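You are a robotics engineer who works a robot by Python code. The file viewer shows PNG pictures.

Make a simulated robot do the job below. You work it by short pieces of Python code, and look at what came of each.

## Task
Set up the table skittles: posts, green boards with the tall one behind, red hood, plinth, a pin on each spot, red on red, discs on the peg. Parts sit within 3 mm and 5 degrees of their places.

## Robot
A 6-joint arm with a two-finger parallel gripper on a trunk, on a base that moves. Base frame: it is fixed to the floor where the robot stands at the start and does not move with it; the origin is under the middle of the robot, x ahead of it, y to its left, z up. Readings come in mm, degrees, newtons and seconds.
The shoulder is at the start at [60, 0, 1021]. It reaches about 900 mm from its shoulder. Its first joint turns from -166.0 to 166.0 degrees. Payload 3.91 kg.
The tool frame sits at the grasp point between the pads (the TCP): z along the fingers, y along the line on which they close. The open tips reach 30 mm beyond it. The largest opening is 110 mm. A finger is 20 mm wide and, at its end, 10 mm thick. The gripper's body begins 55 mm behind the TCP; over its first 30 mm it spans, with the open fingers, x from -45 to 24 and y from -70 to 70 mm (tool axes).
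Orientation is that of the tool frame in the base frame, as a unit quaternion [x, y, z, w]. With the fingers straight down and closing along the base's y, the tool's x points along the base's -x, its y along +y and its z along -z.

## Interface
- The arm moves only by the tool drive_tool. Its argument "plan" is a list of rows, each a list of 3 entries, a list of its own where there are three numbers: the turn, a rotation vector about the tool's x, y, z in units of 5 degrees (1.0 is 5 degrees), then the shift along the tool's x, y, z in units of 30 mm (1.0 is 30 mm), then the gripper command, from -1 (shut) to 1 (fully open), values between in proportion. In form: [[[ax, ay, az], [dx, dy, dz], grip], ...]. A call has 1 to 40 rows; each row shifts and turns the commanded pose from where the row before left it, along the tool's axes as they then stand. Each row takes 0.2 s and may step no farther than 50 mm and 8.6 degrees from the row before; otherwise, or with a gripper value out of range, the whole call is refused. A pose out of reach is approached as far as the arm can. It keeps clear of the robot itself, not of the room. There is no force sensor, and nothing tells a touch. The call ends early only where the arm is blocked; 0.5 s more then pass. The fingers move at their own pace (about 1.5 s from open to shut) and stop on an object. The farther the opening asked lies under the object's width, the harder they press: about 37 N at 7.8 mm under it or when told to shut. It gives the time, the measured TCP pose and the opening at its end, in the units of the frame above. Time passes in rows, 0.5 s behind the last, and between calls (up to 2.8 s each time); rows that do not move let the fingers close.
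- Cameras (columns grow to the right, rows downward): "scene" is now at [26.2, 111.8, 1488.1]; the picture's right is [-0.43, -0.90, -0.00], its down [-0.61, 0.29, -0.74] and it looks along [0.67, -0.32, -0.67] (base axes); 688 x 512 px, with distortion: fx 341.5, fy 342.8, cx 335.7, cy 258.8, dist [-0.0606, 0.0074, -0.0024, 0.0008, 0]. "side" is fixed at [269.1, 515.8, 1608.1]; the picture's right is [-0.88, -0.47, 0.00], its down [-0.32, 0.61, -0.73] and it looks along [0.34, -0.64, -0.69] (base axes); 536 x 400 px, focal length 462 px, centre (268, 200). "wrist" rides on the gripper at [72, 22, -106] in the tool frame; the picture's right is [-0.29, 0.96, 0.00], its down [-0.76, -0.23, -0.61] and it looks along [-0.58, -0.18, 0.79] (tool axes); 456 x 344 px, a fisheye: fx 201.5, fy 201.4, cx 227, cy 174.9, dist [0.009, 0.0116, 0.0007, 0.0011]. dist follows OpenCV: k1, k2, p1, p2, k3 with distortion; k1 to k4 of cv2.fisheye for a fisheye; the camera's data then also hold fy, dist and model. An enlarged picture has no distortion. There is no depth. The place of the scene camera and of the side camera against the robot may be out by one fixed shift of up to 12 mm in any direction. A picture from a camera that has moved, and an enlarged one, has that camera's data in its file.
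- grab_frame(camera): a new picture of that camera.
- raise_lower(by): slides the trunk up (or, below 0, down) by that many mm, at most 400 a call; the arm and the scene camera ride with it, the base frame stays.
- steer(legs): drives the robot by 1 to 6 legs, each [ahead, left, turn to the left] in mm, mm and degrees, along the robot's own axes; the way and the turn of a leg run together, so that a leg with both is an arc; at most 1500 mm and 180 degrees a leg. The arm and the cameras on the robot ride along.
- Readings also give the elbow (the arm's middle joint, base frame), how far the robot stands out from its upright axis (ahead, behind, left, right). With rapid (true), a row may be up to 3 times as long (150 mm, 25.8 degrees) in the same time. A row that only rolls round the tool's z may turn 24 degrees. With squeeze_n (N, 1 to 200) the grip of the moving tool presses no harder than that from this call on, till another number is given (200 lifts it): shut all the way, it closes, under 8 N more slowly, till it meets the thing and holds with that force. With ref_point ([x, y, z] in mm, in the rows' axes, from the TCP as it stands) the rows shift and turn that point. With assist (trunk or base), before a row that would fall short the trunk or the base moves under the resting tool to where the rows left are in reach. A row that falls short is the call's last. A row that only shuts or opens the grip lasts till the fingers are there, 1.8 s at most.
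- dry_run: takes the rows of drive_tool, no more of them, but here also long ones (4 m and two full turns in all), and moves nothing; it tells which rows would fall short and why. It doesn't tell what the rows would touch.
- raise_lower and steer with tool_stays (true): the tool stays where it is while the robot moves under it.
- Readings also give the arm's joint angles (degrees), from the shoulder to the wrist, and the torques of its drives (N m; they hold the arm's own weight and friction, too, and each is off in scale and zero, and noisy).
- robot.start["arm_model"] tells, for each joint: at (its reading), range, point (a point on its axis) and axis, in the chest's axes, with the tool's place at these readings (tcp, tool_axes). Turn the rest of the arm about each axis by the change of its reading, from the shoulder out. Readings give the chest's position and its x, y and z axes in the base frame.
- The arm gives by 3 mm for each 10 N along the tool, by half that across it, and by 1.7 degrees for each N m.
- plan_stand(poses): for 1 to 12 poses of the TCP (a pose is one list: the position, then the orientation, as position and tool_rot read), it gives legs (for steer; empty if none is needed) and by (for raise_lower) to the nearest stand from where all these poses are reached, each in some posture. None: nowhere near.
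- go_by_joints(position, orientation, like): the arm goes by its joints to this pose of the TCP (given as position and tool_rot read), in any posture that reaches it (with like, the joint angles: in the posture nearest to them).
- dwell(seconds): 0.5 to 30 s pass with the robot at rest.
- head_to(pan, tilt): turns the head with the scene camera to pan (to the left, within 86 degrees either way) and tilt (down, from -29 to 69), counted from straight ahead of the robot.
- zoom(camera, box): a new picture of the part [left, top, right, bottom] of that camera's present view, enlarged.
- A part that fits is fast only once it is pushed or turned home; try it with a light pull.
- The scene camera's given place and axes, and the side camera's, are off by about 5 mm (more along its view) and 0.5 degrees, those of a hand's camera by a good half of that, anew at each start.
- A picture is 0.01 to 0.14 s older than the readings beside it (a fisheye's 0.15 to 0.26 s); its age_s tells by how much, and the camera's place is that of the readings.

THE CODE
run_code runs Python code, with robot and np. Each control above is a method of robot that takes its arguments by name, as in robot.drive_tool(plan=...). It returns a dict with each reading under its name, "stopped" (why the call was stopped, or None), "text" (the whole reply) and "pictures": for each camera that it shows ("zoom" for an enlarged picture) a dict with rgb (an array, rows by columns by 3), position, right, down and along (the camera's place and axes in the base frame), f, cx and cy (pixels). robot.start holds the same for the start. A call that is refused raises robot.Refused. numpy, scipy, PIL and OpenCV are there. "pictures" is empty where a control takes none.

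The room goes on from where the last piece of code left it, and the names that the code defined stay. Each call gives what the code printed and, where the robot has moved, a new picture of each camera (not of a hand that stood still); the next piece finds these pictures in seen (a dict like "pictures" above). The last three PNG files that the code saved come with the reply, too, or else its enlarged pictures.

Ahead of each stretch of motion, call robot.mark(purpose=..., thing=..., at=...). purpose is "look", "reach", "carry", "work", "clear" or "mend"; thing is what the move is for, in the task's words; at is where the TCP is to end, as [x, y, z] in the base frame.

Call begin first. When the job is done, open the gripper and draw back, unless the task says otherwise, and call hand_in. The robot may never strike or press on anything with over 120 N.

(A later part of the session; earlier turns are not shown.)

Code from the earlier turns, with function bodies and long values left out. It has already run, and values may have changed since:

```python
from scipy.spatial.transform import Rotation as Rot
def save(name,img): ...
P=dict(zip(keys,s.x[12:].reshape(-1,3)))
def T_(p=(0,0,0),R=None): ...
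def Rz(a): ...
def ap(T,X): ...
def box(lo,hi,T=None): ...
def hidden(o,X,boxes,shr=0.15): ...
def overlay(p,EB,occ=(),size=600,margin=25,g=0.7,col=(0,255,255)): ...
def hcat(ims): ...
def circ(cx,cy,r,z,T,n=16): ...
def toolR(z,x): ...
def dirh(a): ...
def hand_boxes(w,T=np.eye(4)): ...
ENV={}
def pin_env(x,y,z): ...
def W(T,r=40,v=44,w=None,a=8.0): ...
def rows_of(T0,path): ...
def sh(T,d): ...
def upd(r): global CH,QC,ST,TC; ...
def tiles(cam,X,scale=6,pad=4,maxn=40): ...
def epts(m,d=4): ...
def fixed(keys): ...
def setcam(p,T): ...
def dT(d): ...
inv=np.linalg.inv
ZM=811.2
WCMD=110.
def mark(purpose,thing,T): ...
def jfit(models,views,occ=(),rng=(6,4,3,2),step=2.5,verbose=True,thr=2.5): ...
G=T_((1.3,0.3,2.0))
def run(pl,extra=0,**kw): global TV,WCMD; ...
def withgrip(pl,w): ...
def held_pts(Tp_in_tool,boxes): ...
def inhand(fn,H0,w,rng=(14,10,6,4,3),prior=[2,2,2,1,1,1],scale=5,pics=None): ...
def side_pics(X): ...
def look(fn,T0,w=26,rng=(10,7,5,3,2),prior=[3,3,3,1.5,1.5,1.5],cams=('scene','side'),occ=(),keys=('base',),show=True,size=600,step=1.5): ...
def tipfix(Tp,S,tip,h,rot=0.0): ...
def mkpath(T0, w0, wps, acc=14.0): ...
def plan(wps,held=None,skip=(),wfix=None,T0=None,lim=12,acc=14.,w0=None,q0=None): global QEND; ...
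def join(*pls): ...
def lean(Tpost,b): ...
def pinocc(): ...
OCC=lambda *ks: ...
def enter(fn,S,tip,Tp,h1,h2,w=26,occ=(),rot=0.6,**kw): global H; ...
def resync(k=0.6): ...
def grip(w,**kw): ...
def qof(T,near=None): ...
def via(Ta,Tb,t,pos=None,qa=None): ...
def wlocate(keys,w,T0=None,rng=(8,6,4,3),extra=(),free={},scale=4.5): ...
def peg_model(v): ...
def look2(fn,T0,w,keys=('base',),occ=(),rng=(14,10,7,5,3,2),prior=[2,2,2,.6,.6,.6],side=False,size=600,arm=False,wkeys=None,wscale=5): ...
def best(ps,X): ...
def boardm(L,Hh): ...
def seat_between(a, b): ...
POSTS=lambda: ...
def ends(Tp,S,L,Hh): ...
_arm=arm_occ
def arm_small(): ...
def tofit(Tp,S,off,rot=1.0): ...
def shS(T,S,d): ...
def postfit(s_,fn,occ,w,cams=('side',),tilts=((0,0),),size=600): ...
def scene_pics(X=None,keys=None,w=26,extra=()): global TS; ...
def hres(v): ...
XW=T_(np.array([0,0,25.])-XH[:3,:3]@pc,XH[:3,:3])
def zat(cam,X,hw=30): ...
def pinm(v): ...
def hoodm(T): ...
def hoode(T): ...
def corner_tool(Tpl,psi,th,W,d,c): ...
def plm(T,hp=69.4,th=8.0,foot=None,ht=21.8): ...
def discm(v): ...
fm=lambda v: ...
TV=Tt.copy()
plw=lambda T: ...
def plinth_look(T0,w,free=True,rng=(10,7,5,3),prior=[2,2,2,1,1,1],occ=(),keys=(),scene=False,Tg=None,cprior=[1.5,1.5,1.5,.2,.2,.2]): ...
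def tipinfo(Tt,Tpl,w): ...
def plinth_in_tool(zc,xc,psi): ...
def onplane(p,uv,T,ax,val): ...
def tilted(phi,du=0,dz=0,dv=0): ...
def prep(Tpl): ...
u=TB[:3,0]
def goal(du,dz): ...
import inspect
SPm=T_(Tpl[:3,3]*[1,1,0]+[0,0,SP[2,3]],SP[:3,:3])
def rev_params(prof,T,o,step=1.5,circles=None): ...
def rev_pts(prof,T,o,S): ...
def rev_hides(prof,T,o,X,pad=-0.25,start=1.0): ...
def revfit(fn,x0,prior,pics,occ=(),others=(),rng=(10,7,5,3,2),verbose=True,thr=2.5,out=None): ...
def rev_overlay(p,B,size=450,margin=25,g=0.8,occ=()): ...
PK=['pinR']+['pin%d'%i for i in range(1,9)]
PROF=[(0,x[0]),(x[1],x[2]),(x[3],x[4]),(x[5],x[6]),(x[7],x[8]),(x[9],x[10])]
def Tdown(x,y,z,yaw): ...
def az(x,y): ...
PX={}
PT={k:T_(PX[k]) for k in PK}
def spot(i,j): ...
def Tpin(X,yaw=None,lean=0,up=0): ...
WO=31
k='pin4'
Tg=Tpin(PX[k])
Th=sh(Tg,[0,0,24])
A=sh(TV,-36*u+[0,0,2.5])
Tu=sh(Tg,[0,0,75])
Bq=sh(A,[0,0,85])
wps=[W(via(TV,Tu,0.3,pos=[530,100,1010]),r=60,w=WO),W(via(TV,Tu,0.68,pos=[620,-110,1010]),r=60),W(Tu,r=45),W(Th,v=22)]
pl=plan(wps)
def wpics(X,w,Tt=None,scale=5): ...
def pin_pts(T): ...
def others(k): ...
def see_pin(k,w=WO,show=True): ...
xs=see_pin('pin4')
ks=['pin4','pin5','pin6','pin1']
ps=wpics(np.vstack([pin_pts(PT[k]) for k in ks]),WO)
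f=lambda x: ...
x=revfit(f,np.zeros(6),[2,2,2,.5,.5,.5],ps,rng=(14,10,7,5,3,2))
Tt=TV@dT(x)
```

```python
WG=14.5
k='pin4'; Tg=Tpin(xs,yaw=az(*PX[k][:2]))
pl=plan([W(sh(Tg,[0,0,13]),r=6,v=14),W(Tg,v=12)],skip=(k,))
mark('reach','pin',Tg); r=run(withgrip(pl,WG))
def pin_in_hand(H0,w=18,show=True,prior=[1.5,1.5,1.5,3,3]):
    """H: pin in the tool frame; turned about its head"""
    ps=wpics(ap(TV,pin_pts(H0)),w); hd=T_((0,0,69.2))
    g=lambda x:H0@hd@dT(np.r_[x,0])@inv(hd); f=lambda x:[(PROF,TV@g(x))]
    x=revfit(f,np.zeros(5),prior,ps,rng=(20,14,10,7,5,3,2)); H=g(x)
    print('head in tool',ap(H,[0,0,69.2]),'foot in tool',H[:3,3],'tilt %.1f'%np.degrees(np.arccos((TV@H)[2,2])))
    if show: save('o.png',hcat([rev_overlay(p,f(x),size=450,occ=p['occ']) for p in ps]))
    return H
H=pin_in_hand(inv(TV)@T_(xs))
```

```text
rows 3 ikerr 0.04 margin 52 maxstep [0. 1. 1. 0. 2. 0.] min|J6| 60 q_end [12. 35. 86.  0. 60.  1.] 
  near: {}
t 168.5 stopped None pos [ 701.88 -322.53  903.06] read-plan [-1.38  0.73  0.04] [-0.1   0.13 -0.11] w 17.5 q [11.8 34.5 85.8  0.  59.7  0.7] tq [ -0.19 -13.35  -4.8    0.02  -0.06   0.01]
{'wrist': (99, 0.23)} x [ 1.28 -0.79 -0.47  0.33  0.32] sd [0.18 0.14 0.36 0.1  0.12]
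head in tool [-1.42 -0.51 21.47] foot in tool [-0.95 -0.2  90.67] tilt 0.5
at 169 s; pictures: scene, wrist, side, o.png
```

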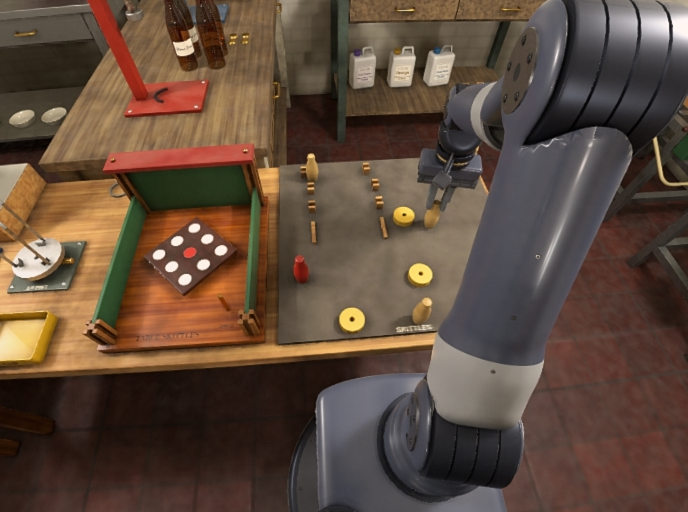

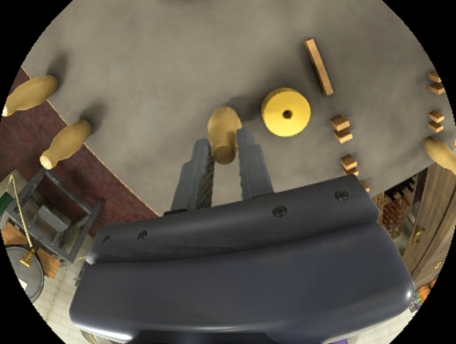

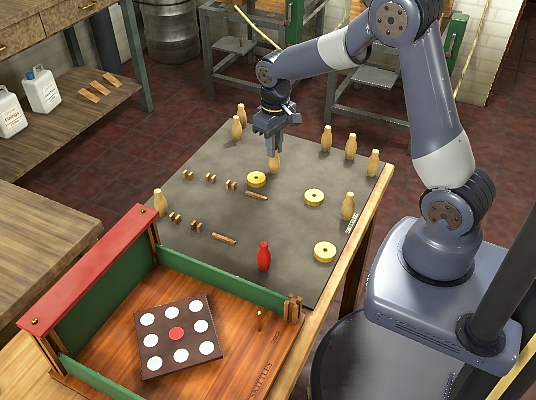

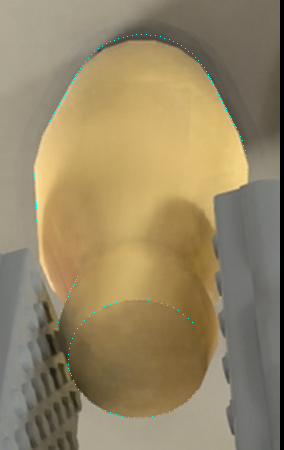

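```python
def pin_held(H): return held_pts(H,pin_env(0,0,0)) if False else ap(H,np.array([[r*np.cos(a),r*np.sin(a),z] for z in np.arange(0,75,4) for r in [np.interp(z,*np.array(PROF).T)] for a in np.arange(0,6.28,.4)]+[[0,0,0]]))
def Tfoot(X,H,R): return T_(np.array(X,float)-R@H[:3,3],R)
def carry_plan(k,H,S,lean=0,hov=6,pre=None):
    F0=ap(TV,H[:3,3]); R1=Tpin(S,lean=lean)[:3,:3]; Th=Tfoot(S+[0,0,hov],H,R1); Rm=lambda X:Tpin(X,lean=lean)[:3,:3]
    zc=906; d=(S-F0)*[1,1,0]; d/=np.linalg.norm(d)
    wps=[W(Tfoot([F0[0],F0[1],zc],H,TV[:3,:3]),r=62,v=40)] if pre is None else [W(Tfoot(X,H,Rm(X)),r=r_,v=40) for X,r_ in pre]
    Xb=np.array([np.clip(S[0],560,690),50,zc]); wps.append(W(Tfoot(Xb,H,Rm(Xb)),r=60))
    wps+=[W(Tfoot([S[0],S[1],zc-6],H,R1),r=36),W(Th,v=20)]
    return plan(wps,held=pin_held(H),skip=(k,)),Th
S=spot(1,1); pl,Th=carry_plan('pin4',H,S)
for T,w in pl[1]: print(ap(T,H[:3,3]).round(1),w)
```

```text
rows 20 ikerr 0.01 margin 26 maxstep [ 6.  6. 10.  0.  5.  1.] min|J6| 60 q_end [-53.  57.  38.  -0.  84.   0.] 
  near: {('held', 'table'): (10.1, 0), ('held', 'mat'): (4.4, 0), ('held', 'plinth'): (5.9, 19)}
[ 702.8 -322.9  818.9] 14.5
[ 702.8 -322.9  838.6] 14.5
[ 702.  -319.2  870.9] 14.5
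[ 696.8 -293.7  900.2] 14.5
[ 688.4 -253.1  906. ] 14.5
[ 679.9 -211.4  906. ] 14.5
[ 671.3 -169.6  906. ] 14.5
[ 662.7 -127.9  906. ] 14.5
[654.1 -86.1 906. ] 14.5
[645.5 -44.4 906. ] 14.5
[636.9  -2.6 906. ] 14.5
[630.3  39.4 905.7] 14.5
[626.7  81.9 905. ] 14.5
[626.  124.4 903.9] 14.5
[626.  167.  902.8] 14.5
[626.  209.5 901.6] 14.5
[626.  249.2 897.4] 14.5
[626.  266.  875.9] 14.5
[626.  267.2 857.4] 14.5
[626.  267.2 850.8] 14.5
at 169 s; pictures: none, as the robot has not moved
```

```python
mark('carry','pin',Th); r=run(pl)
def pin_boxes(T): return [box([-10,-10,0],[10,10,50],T),box([-10,-10,0],[10,10,50],T@T_(R=Rz(45))),box([-15.5,-15.5,0],[15.5,15.5,52],T),box([-10.5,-10.5,50],[10.5,10.5,76],T)][2:]
def over_spot(k,H,S,w=17.5,show=True):
    """true tool pose from the plinth in the hand camera; the pin in the hand; cross-check by the side camera"""
    Tg=T_((G@TC)[:3,3]*.5+TV[:3,3]*.5,TV[:3,:3]); hb=hand_boxes(w+1,Tg); oc=sum([pin_boxes(PT[j]) for j in PK if j!=k],[])+[(b[0],b[1]+2) for b in pin_boxes(Tg@H)]
    X=epts(plw(SPm)); X=X[~hidden(ap(Tg,XW[:3,3]),X,hb)]
    ps=[dict(setcam(p,Tg@XW),w=.5) for p in tiles('wrist',X,scale=5)]
    _,d=jfit(fixed(['plinth']),{'w':(ps,[2,2,2,.3,.3,.3],hb)},oc,rng=(20,14,10,7,5,3),step=1.5); Tt=Tg@XW@dT(d['w'])@inv(XW)
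    print('tool - plan',Tt[:3,3]-TV[:3,3],np.degrees(Rot.from_matrix(Tt[:3,:3]@TV[:3,:3].T).as_rotvec()))
    ps=wpics(ap(Tt,pin_pts(H)),w,Tt); hd=T_((0,0,69.2)); g=lambda x:H@hd@dT(np.r_[x,0])@inv(hd); f=lambda x:[(PROF,Tt@g(x))]
    x=revfit(f,np.zeros(5),[1,1,.5,2,2],ps,others=others(k),rng=(14,10,7,5,3,2)); H1=g(x); F=ap(Tt,H1[:3,3])
    print('foot - spot (hand cam)',F-S,'tilt %.1f'%np.degrees(np.arccos((Tt@H1)[2,2])),'foot in tool',H1[:3,3])
    ims=[rev_overlay(ps[0],f(x),size=450,occ=ps[0]['occ'])]
    pa=dict(zat('side',F+[0,0,38],32),cam='side',occ=hand_boxes(w+3,Tt)+ENV['hood']); f2=lambda y:[(PROF,sh(Tt@H1,y))]
    try:
        y=revfit(f2,np.zeros(3),[2,2,0],[pa],others=others(k),rng=(10,7,5,3,2)); print('foot - spot (side cam)',F+y-S); ims.append(rev_overlay(pa,f2(y),size=450,margin=80,occ=pa['occ']))
    except Exception as ex: y=None; ims.append(pa['rgb'])
    if show: save('o.png',hcat(ims))
    return F,H1,Tt,y
F,H,Tt,y=over_spot('pin4',H,S)
```

```text
t 173.5 stopped None pos [625.29 266.58 941.49] read-plan [0.31 0.02 2.71] [-0.26 -0.   -0.05] w 17.2 q [-53.   56.9  38.5  -0.1  84.7   0.2] tq [  0.33 -20.    -5.76   0.1    0.01  -0.07]
{'w:plinth': (1599, 0.31)}
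  cam w [ 1.45 -1.11  2.49 -0.14 -0.61 -0.21] sd [0.27 0.29 0.17 0.08 0.06 0.05]
tool - plan [ 0.84  0.58 -1.08] [-0.42 -0.47 -0.21]
{'wrist': (99, 0.34)} x [ 0.22  0.86  0.17 -0.79  0.13] sd [0.16 0.12 0.3  0.09 0.12]
foot - spot (hand cam) [ 1.71 -0.05  5.11] tilt 1.2 foot in tool [-1.04 -0.28 90.49]
{'side': (88, 0.68)} x [ 1.74 -1.81  0.  ] sd [0.06 0.05 0.  ]
foot - spot (side cam) [ 3.45 -1.86  5.11]
at 174 s; pictures: scene, wrist, side, o.png
```

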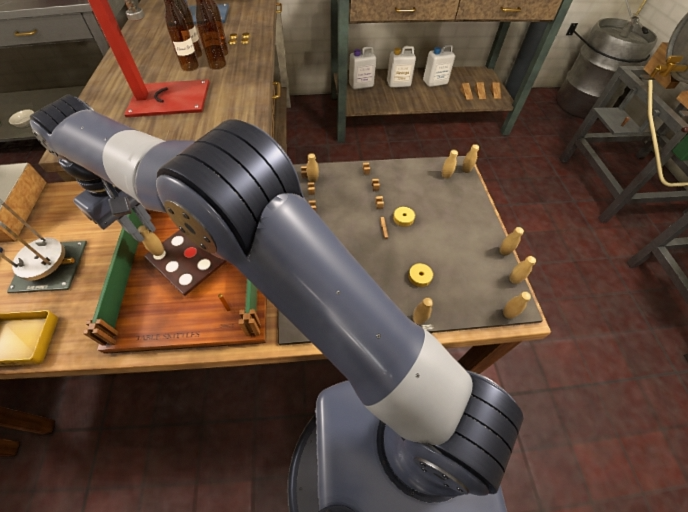

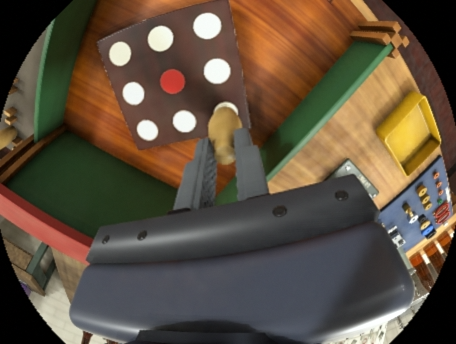

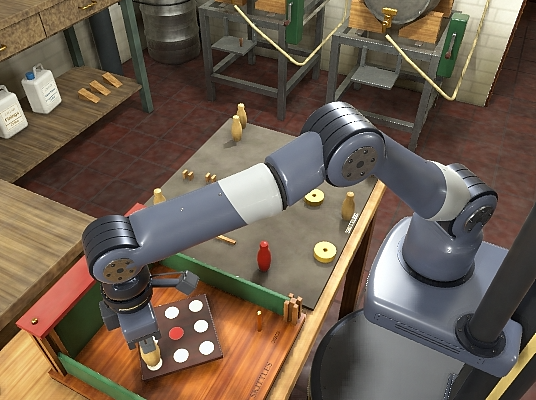

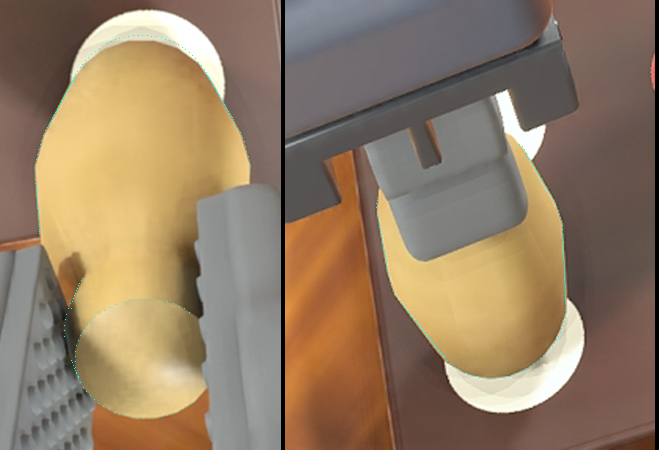

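```python
pw=wpics(ap(Tt,pin_pts(H)),17.5,Tt); pa=dict(zat('side',F+[0,0,38],32),cam='side',occ=hand_boxes(20,Tt)); 
_=scene_pics(None,w=18); pb=dict(zat('scene',F+[0,0,38],45),cam='scene',occ=hand_boxes(20,Tt))
hd=T_((0,0,69.2)); T0=Tt@H; f=lambda x:[(PROF,T0@hd@dT(np.r_[x,0])@inv(hd))]
x=revfit(f,np.zeros(5),[3,3,3,2,2],[pa,pb],rng=(14,10,7,5,3,2)); Tp=f(x)[0][1]; print('fixed cams: foot-spot',Tp[:3,3]-S,Tp[:3,2],'in tool',ap(inv(Tt),Tp[:3,3]),ap(inv(Tt),ap(Tp,[0,0,69.2])))
x2=revfit(f,x,[3,3,3,2,2],[pa,pb]+pw,rng=(14,10,7,5,3,2)); Tp2=f(x2)[0][1]; print('all: foot-spot',Tp2[:3,3]-S,Tp2[:3,2])
save('o.png',hcat([rev_overlay(p,f(x),size=650,margin=40,occ=p['occ']) for p in (pw[0],pa,pb)]))
```

```text
scene vs ref [ 0.38 -0.14  0.08  0.03  0.05 -0.01]
{'side': (91, 0.48), 'scene': (116, 0.48)} x [-0.93 -1.92  1.81  0.44 -0.21] sd [0.07 0.07 0.08 0.09 0.1 ]
fixed cams: foot-spot [ 2.66 -1.22  6.95] [-0.01  0.01  1.  ] in tool [-0.68 -1.76 88.66] [-0.96 -1.68 19.46]
{'side': (91, 0.52), 'scene': (116, 0.45), 'wrist': (29, 1.1)} x [-0.96 -1.91  1.82  0.44 -0.27] sd [0.06 0.07 0.07 0.08 0.08]
all: foot-spot [ 2.67 -1.18  6.97] [-0.01  0.01  1.  ]
at 174 s; pictures: o.png
```

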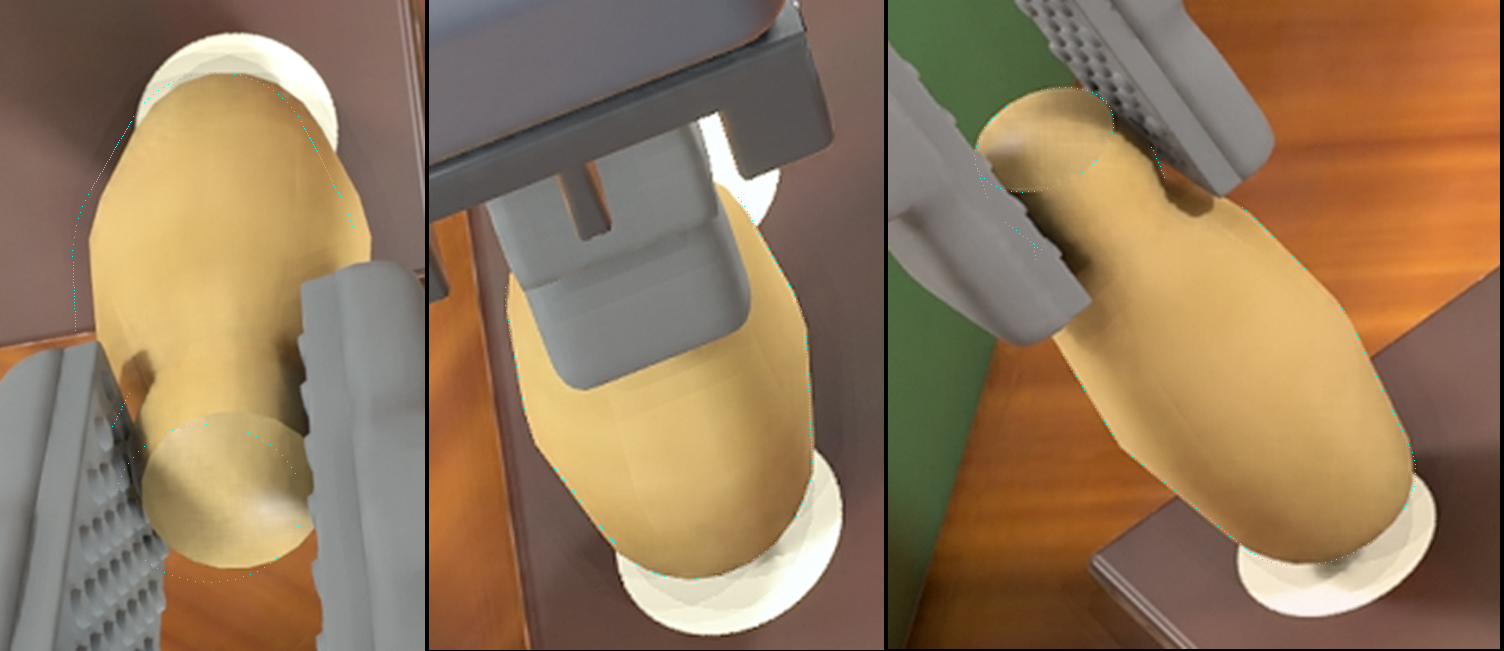

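```python
oc=hand_boxes(22,Tt)+[(b[0],b[1]+2) for b in pin_boxes(Tp)]+_arm()
spm=lambda T:(sum([circ(i*46,j*46,12.75,0,T) for i in(-1,0,1) for j in(-1,0,1)],[]),[])
X=epts(plw(SPm))
for nm,ps in (('side',side_pics(X)),('scene',scene_pics(X,w=18))):
    V_,_=jfit({'p':(lambda v:spm(sh(SPm,[v[0],v[1],0])@T_(R=Rz(v[2]))),np.zeros(3),[2,2,1])},{nm:(ps,None)},oc,rng=(10,7,5,3),step=1.5)
one=lambda v:(circ(0,0,v[2],0,T_(S+[v[0],v[1],0]),48),[])
for p in (pw[0],pa,pb):
    V_,_=jfit({'p':(one,np.array([0,0,12.75]),[2,2,.05])},{p['cam']:([p],None)},[],rng=(10,7,5,3),step=.8)
    ims=[overlay(p,one(np.array([0,0,12.75])),[],size=500) for p in (pw[0],pa,pb)]
save('o.png',hcat(ims))
```

```text
scene vs ref [ 0.39 -0.13  0.08  0.03  0.05 -0.01]
{'side:p': (707, 0.19)}
  p [-0.06  0.03  0.01] sd [0.02 0.02 0.02]
{}
  p [0. 0. 0.] sd [2. 2. 1.]
{'wrist:p': (53, 0.16)}
  p [ 0.13 -0.14 12.72] sd [0.06 0.05 0.04]
{'side:p': (63, 0.12)}
  p [-0.02 -0.05 12.69] sd [0.05 0.04 0.03]
{'scene:p': (66, 0.11)}
  p [ 0.21 -0.55 12.71] sd [0.07 0.06 0.03]
at 174 s; pictures: o.png
```

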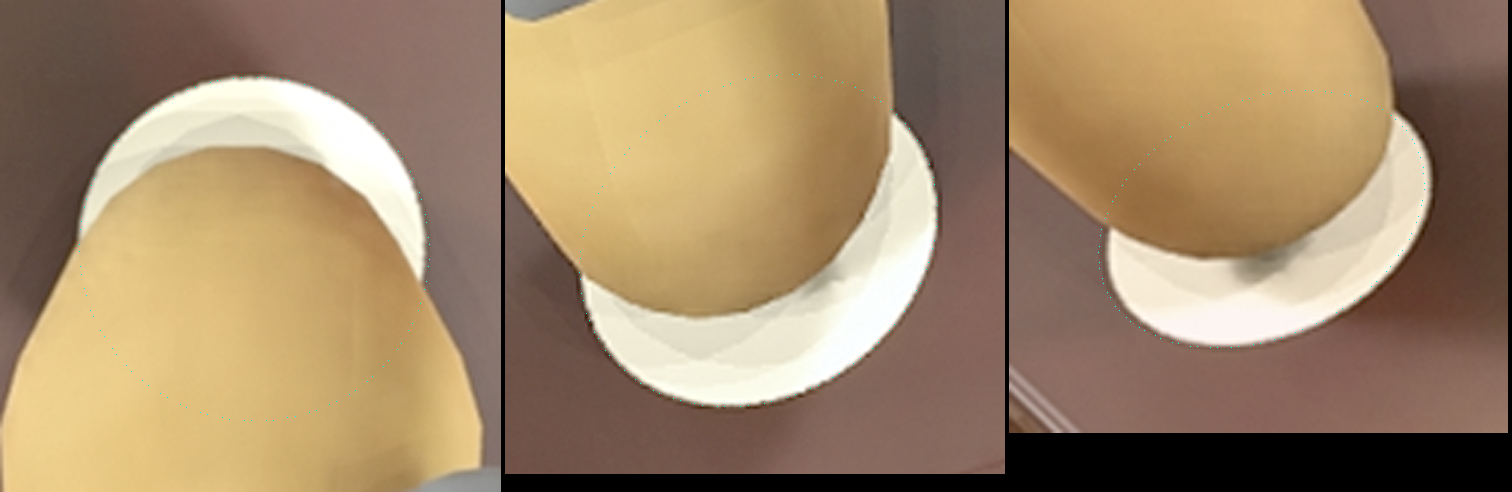

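```python
def tie(p,S,occ=()):
    one=lambda v:(circ(0,0,12.72,0,T_(S+[v[0],v[1],0]),48),[])
    V_,_=jfit({'p':(one,np.zeros(2),[1,1])},{p['cam']:([p],None)},list(occ),rng=(7,5,3),step=.8,verbose=False); d=np.r_[V_['p'],0]
    q=dict(p); q['position']=np.array(p['position'])-d; return q,d
tp=[tie(p,S) for p in (pw[0],pa,pb)]; print([t[1] for t in tp]); qs=[t[0] for t in tp]
for nm,sel in (('w+side',[0,1]),('w+scene',[0,2]),('fixed',[1,2]),('all',[0,1,2])):
    x=revfit(f,np.zeros(5),[3,3,3,2,2],[qs[i] for i in sel],rng=(20,14,10,7,5,5),verbose=True); Tp=f(x)[0][1]; print(nm,'foot-spot',Tp[:3,3]-S,Tp[:3,2])
save('o.png',hcat([rev_overlay(p,f(x),size=650,margin=40,occ=p['occ']) for p in qs]))
```

```text
[array([ 0.14, -0.14,  0.  ]), array([ 0.01, -0.07,  0.  ]), array([ 0.22, -0.55,  0.  ])]
{'wrist': (103, 0.89), 'side': (91, 1.0)} x [-1.06  1.    2.31 -0.71 -0.76] sd [0.06 0.05 0.11 0.06 0.07]
w+side foot-spot [ 1.49 -0.08  7.42] [-0.03  0.01  1.  ]
{'wrist': (99, 1.08), 'scene': (119, 1.95)} x [ 1.95 -1.1  -3.77 -0.4   0.4 ] sd [0.13 0.09 0.21 0.08 0.08]
w+scene foot-spot [3.81 0.54 1.35] [-0.02  0.03  1.  ]
{'side': (91, 0.52), 'scene': (123, 0.42)} x [-0.86 -1.3   2.21  0.25 -0.29] sd [0.07 0.07 0.07 0.08 0.09]
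fixed foot-spot [ 2.38 -0.9   7.34] [-0.01  0.01  1.  ]
{'wrist': (90, 2.69), 'side': (91, 0.72), 'scene': (119, 1.61)} x [-0.9   0.62  2.02 -1.66 -0.46] sd [0.05 0.05 0.08 0.06 0.06]
all foot-spot [ 2.79 -0.92  7.18] [-0.04  0.02  1.  ]
at 174 s; pictures: o.png
```

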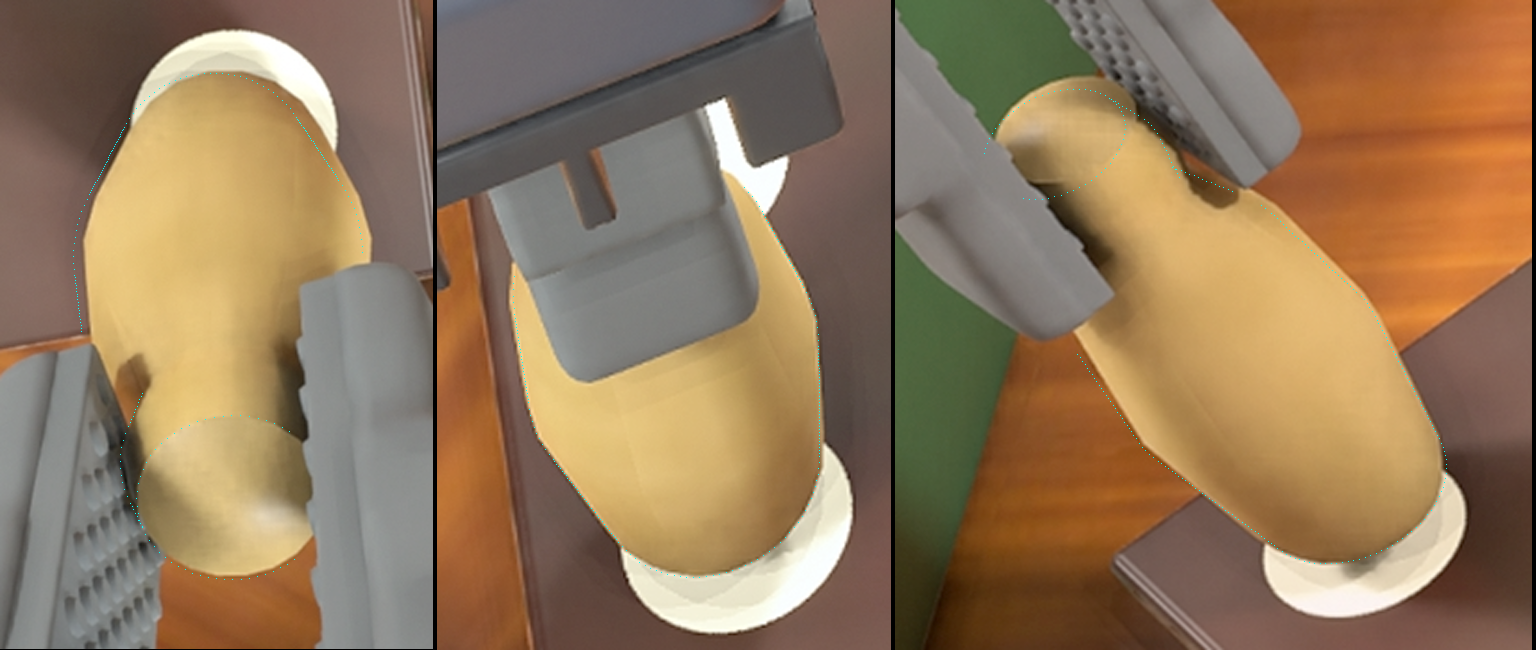

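```python
r0=robot.grab_frame(camera='wrist'); print(r0['text'][:400]); im0=r0['pictures']['wrist']['rgb'].astype(float)
r=upd(robot.dwell(seconds=0.5)); print(r['time'],(G@TC)[:3,3]-TV[:3,3])
F,H1,Tt1,y=over_spot('pin4',H,S)
```

```text
taken
174.0 [0.31 0.02 2.51]
{'w:plinth': (1612, 0.31)}
  cam w [ 0.34 -0.57  1.53 -0.14 -0.62 -0.21] sd [0.28 0.3  0.17 0.08 0.06 0.05]
tool - plan [ 1.39 -0.43 -0.1 ] [-0.42 -0.48 -0.21]
{'wrist': (103, 0.27)} x [-0.03  0.05  0.05 -0.04  0.02] sd [0.15 0.11 0.29 0.09 0.1 ]
foot - spot (hand cam) [ 2.23 -1.12  6.13] tilt 1.3 foot in tool [-0.98 -0.29 90.44]
{'side': (92, 0.63)} x [ 0.61 -0.41  0.  ] sd [0.06 0.04 0.  ]
foot - spot (side cam) [ 2.84 -1.54  6.13]
at 174 s; pictures: scene, wrist, side, o.png
```

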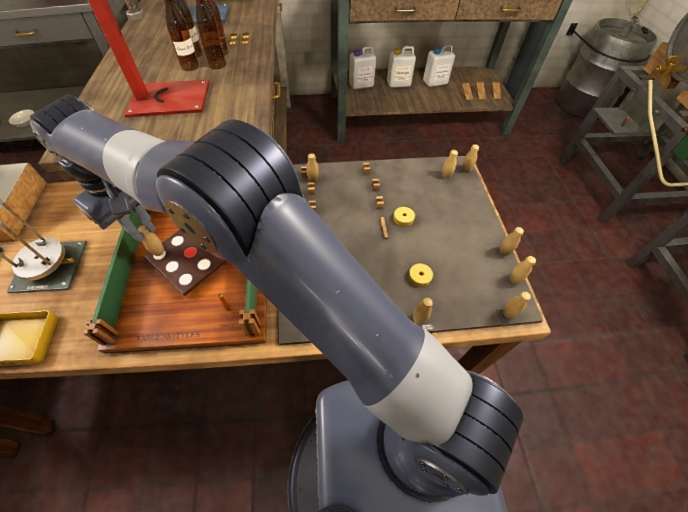

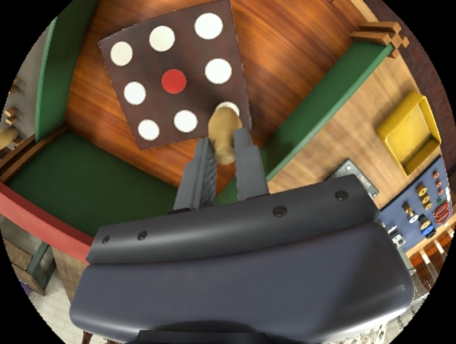

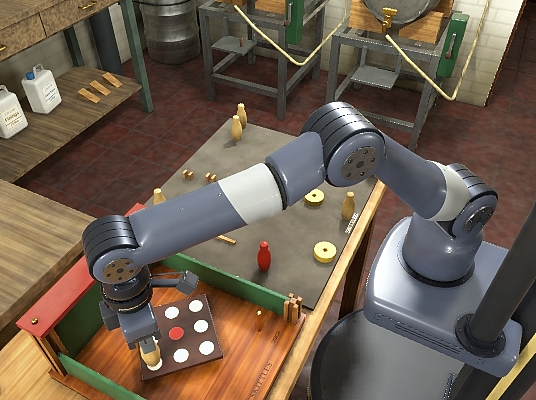

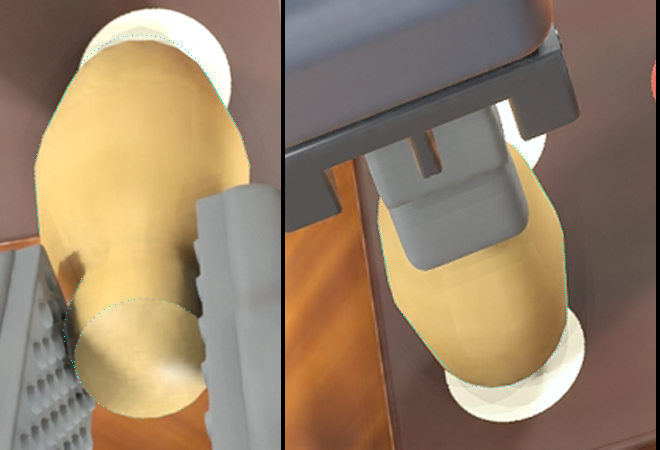

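```python
H=H1
def set_down(e,press=0.3):
    T1=sh(TV,[-e[0],-e[1],-e[2]*.55]); T2=sh(TV,[-e[0],-e[1],-e[2]-press]); mark('carry','pin',T2)
    return run((TV.copy(),[(T1,WCMD),(T2,WCMD)]),extra=1)
r=set_down(np.array([2.5,-1.2,6.1]))
F,H1,Tt1,y=over_spot('pin4',H,S)
```

```text
t 174.8 stopped None pos [622.79 267.78 935.09] read-plan [0.11 0.52 2.31] [-0.15  0.05 -0.05] w 17.2 q [-53.3  57.   39.4   0.   83.7   0.4] tq [  0.66 -18.4   -5.03  -0.1   -0.06  -0.06]
{'w:plinth': (1609, 0.36)}
  cam w [ 0.6  -0.35  0.16 -0.16 -0.65 -0.25] sd [0.26 0.28 0.16 0.08 0.06 0.05]
tool - plan [ 0.68 -0.41  1.05] [-0.44 -0.52 -0.21]
{'wrist': (103, 0.23)} x [-0.02 -0.08 -0.13  0.11  0.08] sd [0.15 0.11 0.29 0.08 0.1 ]
foot - spot (hand cam) [-1.   -0.02  0.75] tilt 1.3 foot in tool [-0.86 -0.26 90.58]
{'side': (92, 0.5)} x [-0.08  0.72  0.  ] sd [0.06 0.05 0.  ]
foot - spot (side cam) [-1.08  0.7   0.75]
at 175 s; pictures: scene, wrist, side, o.png
```

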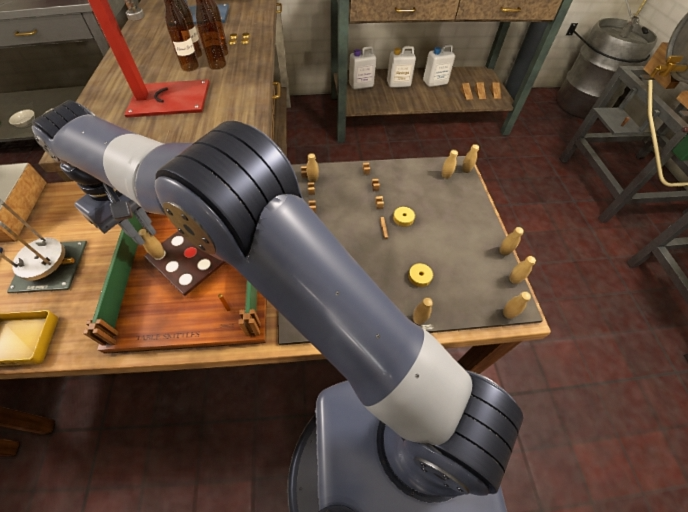

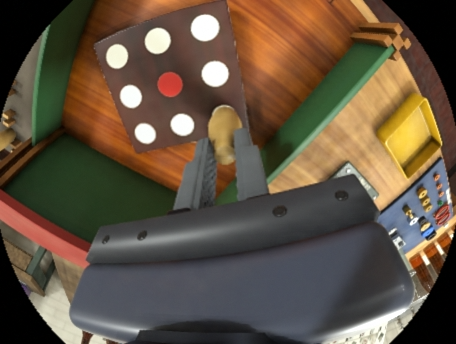

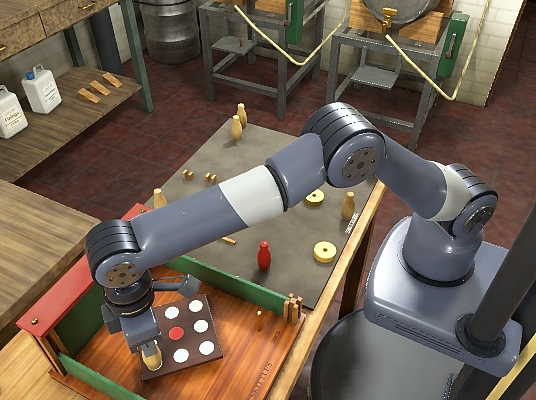

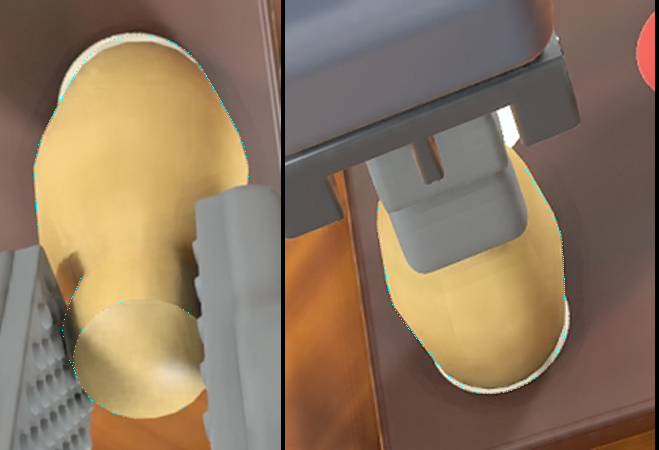

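```python
def release(k,S,up=36):
    T1=sh(TV,[0,0,up]); PT[k]=T_(S); ENV[k]=pin_env(S[0],S[1],S[2]); mark('clear','pin',T1)
    T0,path=plan([W(T1,v=22,w=WO)],skip=(k,),w0=WO)
    return run((T0,[(TV.copy(),WO)]+path))
def check_pin(k,S,show=True):
    X=S+[0,0,38]; oc=hand_boxes(WCMD+3,TV)+_arm(); pa=dict(zat('side',X,32),cam='side',occ=oc+ENV['hood']); pb=dict(zat('scene',X,45),cam='scene',occ=oc)
    pw=wpics(pin_pts(T_(S)),WCMD); f=lambda x:[(PROF,T_(S+[x[0],x[1],0]))]; out=[]; ims=[]
    for p in (pa,pb):
        try: o={}; x=revfit(f,[0,0],[2,2],[p],others=others(k),rng=(14,10,7,5,3),verbose=False,out=o); n=sum(len(m[2]) for m in o['M'])
        except Exception as ex: x=np.zeros(2); n=0
        print(k,p['cam'],'off',x,'n',n); out.append((x,n)); ims.append(rev_overlay(p,f(x),size=400,margin=60,occ=p['occ']))
    if show: save('c.png',hcat(ims))
    return out
r=release('pin4',S); out=check_pin('pin4',S)
def reach_plan(k,lean=0,yaw=None,zc=968,pre=()):
    Tg=Tpin(PX[k],lean=lean,yaw=yaw); Th=sh(Tg,[0,0,24]); Tu=Tg.copy(); Tu[2,3]=max(zc-8,Th[2,3]+26); p0=TV[:3,3]
    wps=[W(T_([p0[0]-3,p0[1]-22,max(p0[2]+6,zc+8)],TV[:3,:3]),r=22,w=WO)]+list(pre)+[W(Tu,r=36),W(Th,v=18)]
    return plan(wps),Th
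pl,Th=reach_plan('pin8')
for T,w in pl[1]: print(T[:3,3].round(1),w)
print(ENV['chest'])
```

```text
rows 4 ikerr 0.05 margin 27 maxstep [0. 1. 2. 0. 2. 0.] min|J6| 83 q_end [-53.  55.  36.   0.  88.   0.] 
  near: {}
t 176.4 stopped None pos [622.79 267.78 971.09] read-plan [-0.49 -0.08 -0.89] [-0.15  0.05 -0.05] w 31.4 q [-53.3  55.9  35.6   0.   88.6   0.4] tq [  0.46 -18.46  -6.01  -0.02   0.09   0.01]
pin4 side off [-0.66  0.61] n 95
pin4 scene off [0. 0.] n 0
rows 17 ikerr 0.03 margin 25 maxstep [ 9.  6. 10.  0.  4.  5.] min|J6| 54 q_end [  8.  -1. 127.   0.  54.  -0.] 
  near: {('fing', 'pin8'): (9.1, 16)}
[621.9 261.8 972.7] 31
[618.5 243.6 975.7] 31
[610.2 213.6 976. ] 31
[598.6 174.4 974.7] 31
[586.7 134.6 973.3] 31
[574.9  94.7 971.9] 31
[563.   54.9 970.6] 31
[551.2  15.1 969.2] 31
[539.4 -24.8 967.9] 31
[527.5 -64.6 966.5] 31
[ 515.7 -104.4  965.2] 31
[ 503.8 -144.2  963.8] 31
[ 492.  -184.1  962.4] 31
[ 480.3 -223.2  961.1] 31
[ 472.4 -249.9  949.2] 31
[ 470.7 -255.5  931.7] 31
[ 470.7 -255.6  925.4] 31
[(array([[   1.  ,   -0.  ,   -0.  ,  220.3 ],
       [   0.  ,    1.  ,    0.  , -229.37],
       [  -0.  ,   -0.  ,    1.  ,  695.6 ],
       [   0.  ,    0.  ,    0.  ,    1.  ]]), array([156. , 155. , 128.5]))]
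at 176 s; pictures: scene, wrist, side, c.png
```

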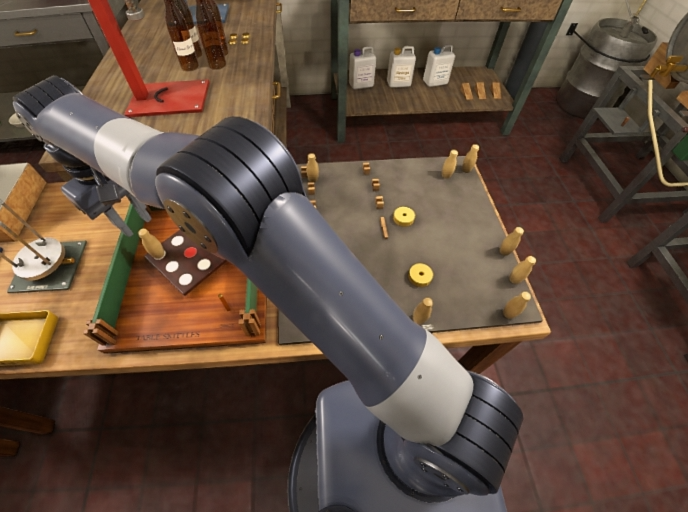

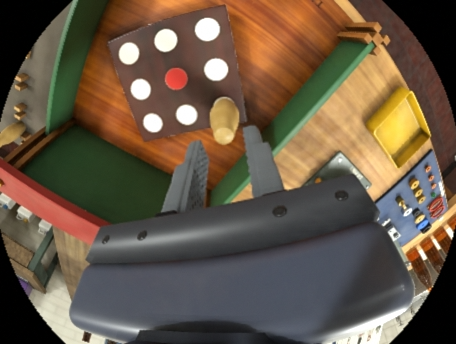

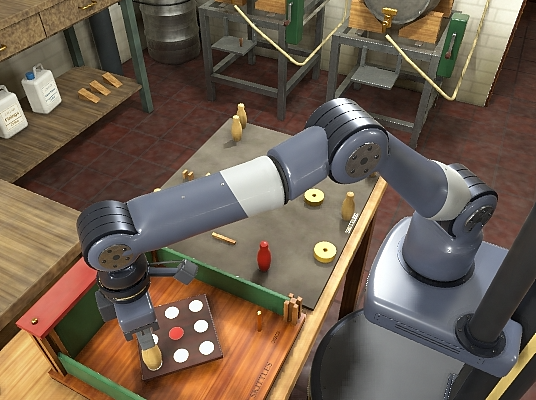

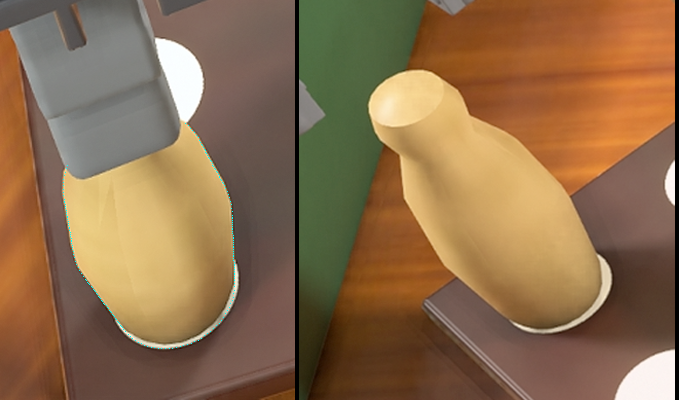

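```python
src=inspect.getsource(revfit).replace("ok=~rev_hides(prof,T,o,X)\n","ok=~rev_hides(prof,T,o,X)&(ap(inv(T),X)[:,2]>=p.get('zmin',-9))\n")
import linecache
def define(src,name):
    fn='<%s>'%name; linecache.cache[fn]=(len(src),None,src.splitlines(True),fn); exec(compile(src,fn,'exec'),globals())
define(src,'revfit2')
k='pin8'; mark('reach','pin',Th); r=run(pl,extra=2); xs=see_pin(k)
```

```text
t 181.1 stopped None pos [ 470.72 -255.59  925.4 ] read-plan [ 0.08 -2.41 -0.  ] [ 0.09 -0.35 -0.1 ] w 31.4 q [  7.1  -1.2 126.9   0.1  54.    0.4] tq [-0.23 -2.64 -4.03 -0.08 -0.07  0.04]
{'wrist': (148, 0.43)} x [ 470.25 -253.4   813.54] sd [0.09 0.04 0.22]
pin seen - known [-0.47  2.19  2.34] in tool [  0.74   2.12 111.86]
at 181 s; pictures: scene, wrist, side, o.png
```

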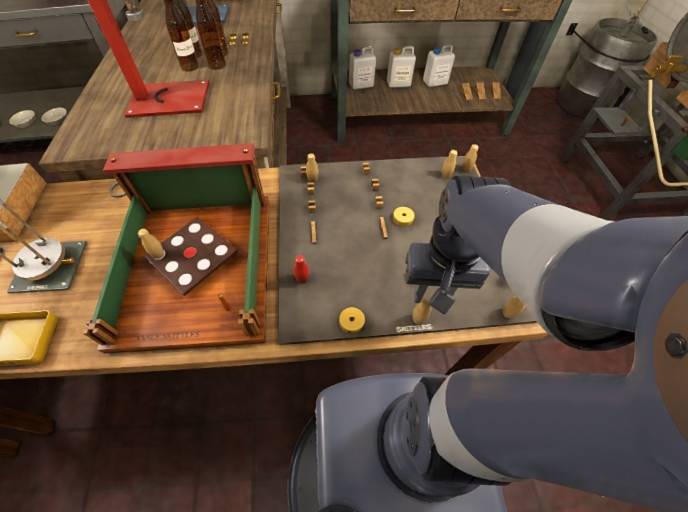

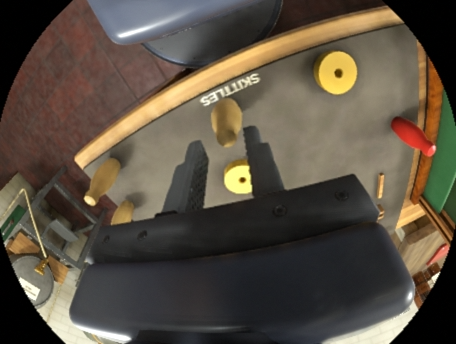

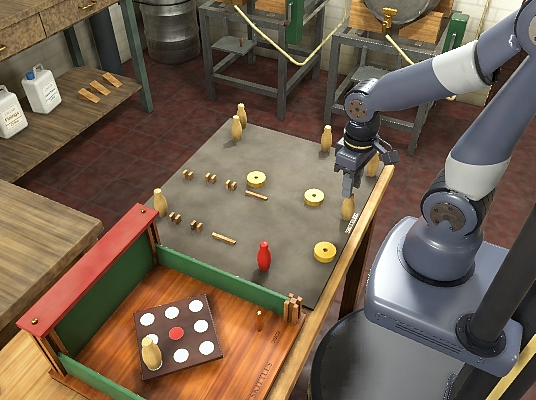

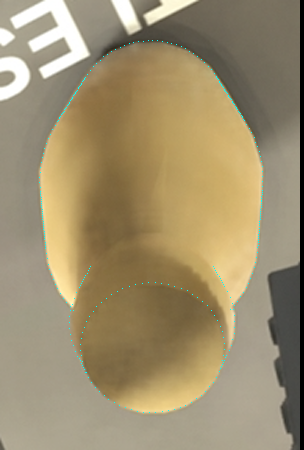

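```python
def grasp(k,xs,lean=0):
    Tg=Tpin(xs,yaw=az(*PX[k][:2]),lean=lean); pl=plan([W(sh(Tg,[0,0,13]),r=6,v=14),W(Tg,v=12)],skip=(k,))
    mark('reach','pin',Tg); r=run(withgrip(pl,WG)); assert 16<r['gripper_width']<20.5
    H=pin_in_hand(inv(TV)@T_(xs),show=False); assert np.degrees(np.arccos((TV@H)[2,2]))<4
    TV[:3,3]+=PX[k]-ap(TV,H[:3,3])      # the hand is where the pin stands
    return H
H=grasp(k,xs); S=spot(1,0); pl,Th=carry_plan(k,H,S)
mark('carry','pin',Th); r=run(pl,extra=2); F,H,Tt,y=over_spot(k,H,S)
```

```text
rows 3 ikerr 0.03 margin 23 maxstep [1. 2. 1. 0. 3. 1.] min|J6| 49 q_end [  6.   2. 129.   0.  49.   1.] 
  near: {}
t 182.7 stopped None pos [ 470.25 -253.4   903.74] read-plan [-0.25  1.   -0.34] [ 0.1  -0.24 -0.1 ] w 17.6 q [  6.2   2.3 129.    0.1  48.5   1.2] tq [ 0.38 -2.8  -3.88  0.01 -0.07  0.02]
{'wrist': (104, 0.41)} x [ 0.17  0.38  0.55 -1.87  0.66] sd [0.21 0.13 0.39 0.1  0.14]
head in tool [-0.12  0.4  20.45] foot in tool [ 0.39 -1.95 89.61] tilt 2.0
rows 19 ikerr 0.02 margin 23 maxstep [8. 6. 9. 0. 7. 3.] min|J6| 48 q_end [-49.  57.  39.   0.  84.   0.] 
  near: {('held', 'table'): (8.5, 0), ('held', 'mat'): (2.8, 0), ('held', 'plinth'): (5.6, 18)}
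t 187.7 stopped None pos [658.37 237.33 940.43] read-plan [0.53 1.67 3.17] [-0.06 -0.15  0.05] w 17.5 q [-49.   56.3  39.5  -0.2  83.9   0.4] tq [ -0.24 -19.52  -6.19  -0.01   0.03   0.04]
{'w:plinth': (1158, 0.35)}
  cam w [-1.2  -0.75  0.18 -0.6  -0.16 -0.03] sd [0.44 0.33 0.22 0.1  0.1  0.08]
tool - plan [ 1.63 -0.17  1.78] [ 0.19 -0.59 -0.07]
{'wrist': (102, 0.24)} x [0.08 0.03 0.01 0.01 0.12] sd [0.16 0.09 0.29 0.08 0.11]
foot - spot (hand cam) [2.48 0.11 7.8 ] tilt 2.3 foot in tool [ 0.46 -1.91 89.6 ]
{'side': (74, 0.52)} x [ 0.16 -0.1   0.  ] sd [0.1  0.07 0.  ]
foot - spot (side cam) [2.63 0.01 7.8 ]
at 188 s; pictures: scene, wrist, side, o.png
```

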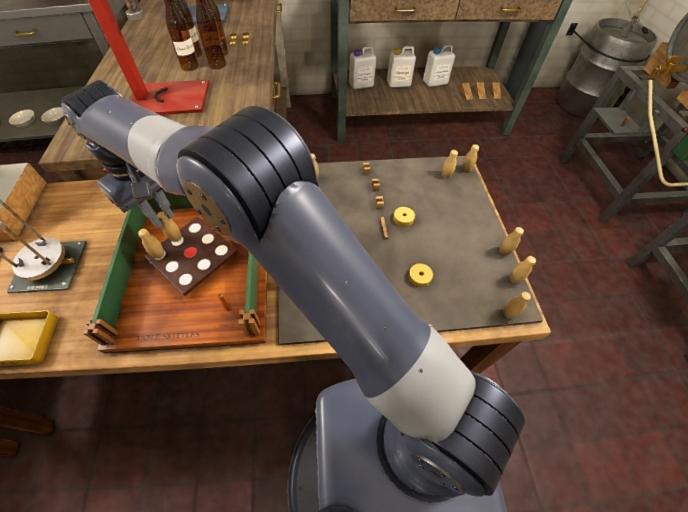

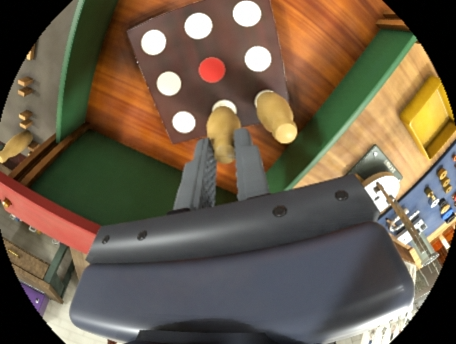

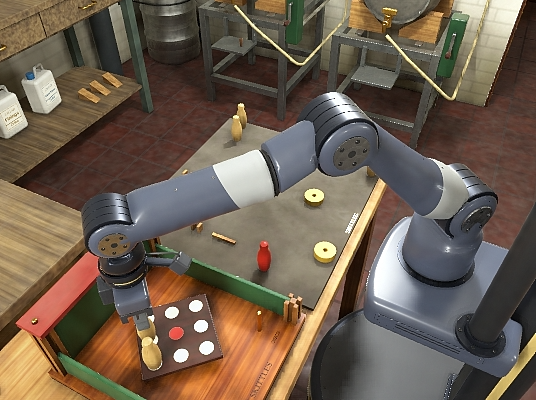

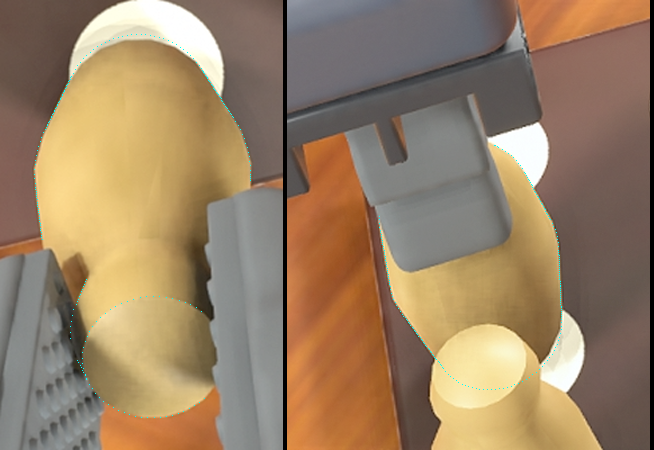

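```python
define(inspect.getsource(over_spot).replace("ps=wpics(ap(Tt,pin_pts(H)),w,Tt);","zm=6 if (Tt@H)[2,3]-S[2]<3 else -9; ps=[dict(p,zmin=zm) for p in wpics(ap(Tt,pin_pts(H)),w,Tt)];").replace("cam='side',occ","cam='side',zmin=zm,occ"),'over_spot2')
define(inspect.getsource(check_pin).replace("cam='side',occ","cam='side',zmin=6,occ").replace("cam='scene',occ=oc","cam='scene',zmin=6,occ=hand_boxes(WCMD+3,TV)+(_arm() if arm else [])").replace("show=True","show=True,arm=False"),'check_pin2')
r=set_down(np.array([2.2,0.1,7.8]),press=0.6)
F,H1,Tt1,y=over_spot(k,H,S)
```

```text
t 188.8 stopped None pos [656.17 237.23 932.03] read-plan [-1.07  0.47  5.27] [ 0.09 -0.21  0.05] w 17.5 q [-49.2  56.   41.3  -0.1  82.3   0.5] tq [  0.41 -17.73  -5.2   -0.21   0.17  -0.07]
{'w:plinth': (1127, 0.34)}
  cam w [-0.6  -0.06  0.14 -0.52 -0.13 -0.02] sd [0.38 0.32 0.19 0.1  0.09 0.07]
tool - plan [0.79 0.   3.18] [ 0.18 -0.51 -0.07]
{'wrist': (84, 0.21)} x [ 0.01 -0.01 -0.01  0.1   0.13] sd [0.16 0.09 0.29 0.09 0.13]
foot - spot (hand cam) [-0.87  0.09  0.79] tilt 2.1 foot in tool [ 0.62 -1.82 89.61]
{'side': (55, 0.33)} x [ 0.06 -0.37  0.  ] sd [0.11 0.09 0.  ]
foot - spot (side cam) [-0.81 -0.28  0.79]
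at 189 s; pictures: scene, wrist, side, o.png
```

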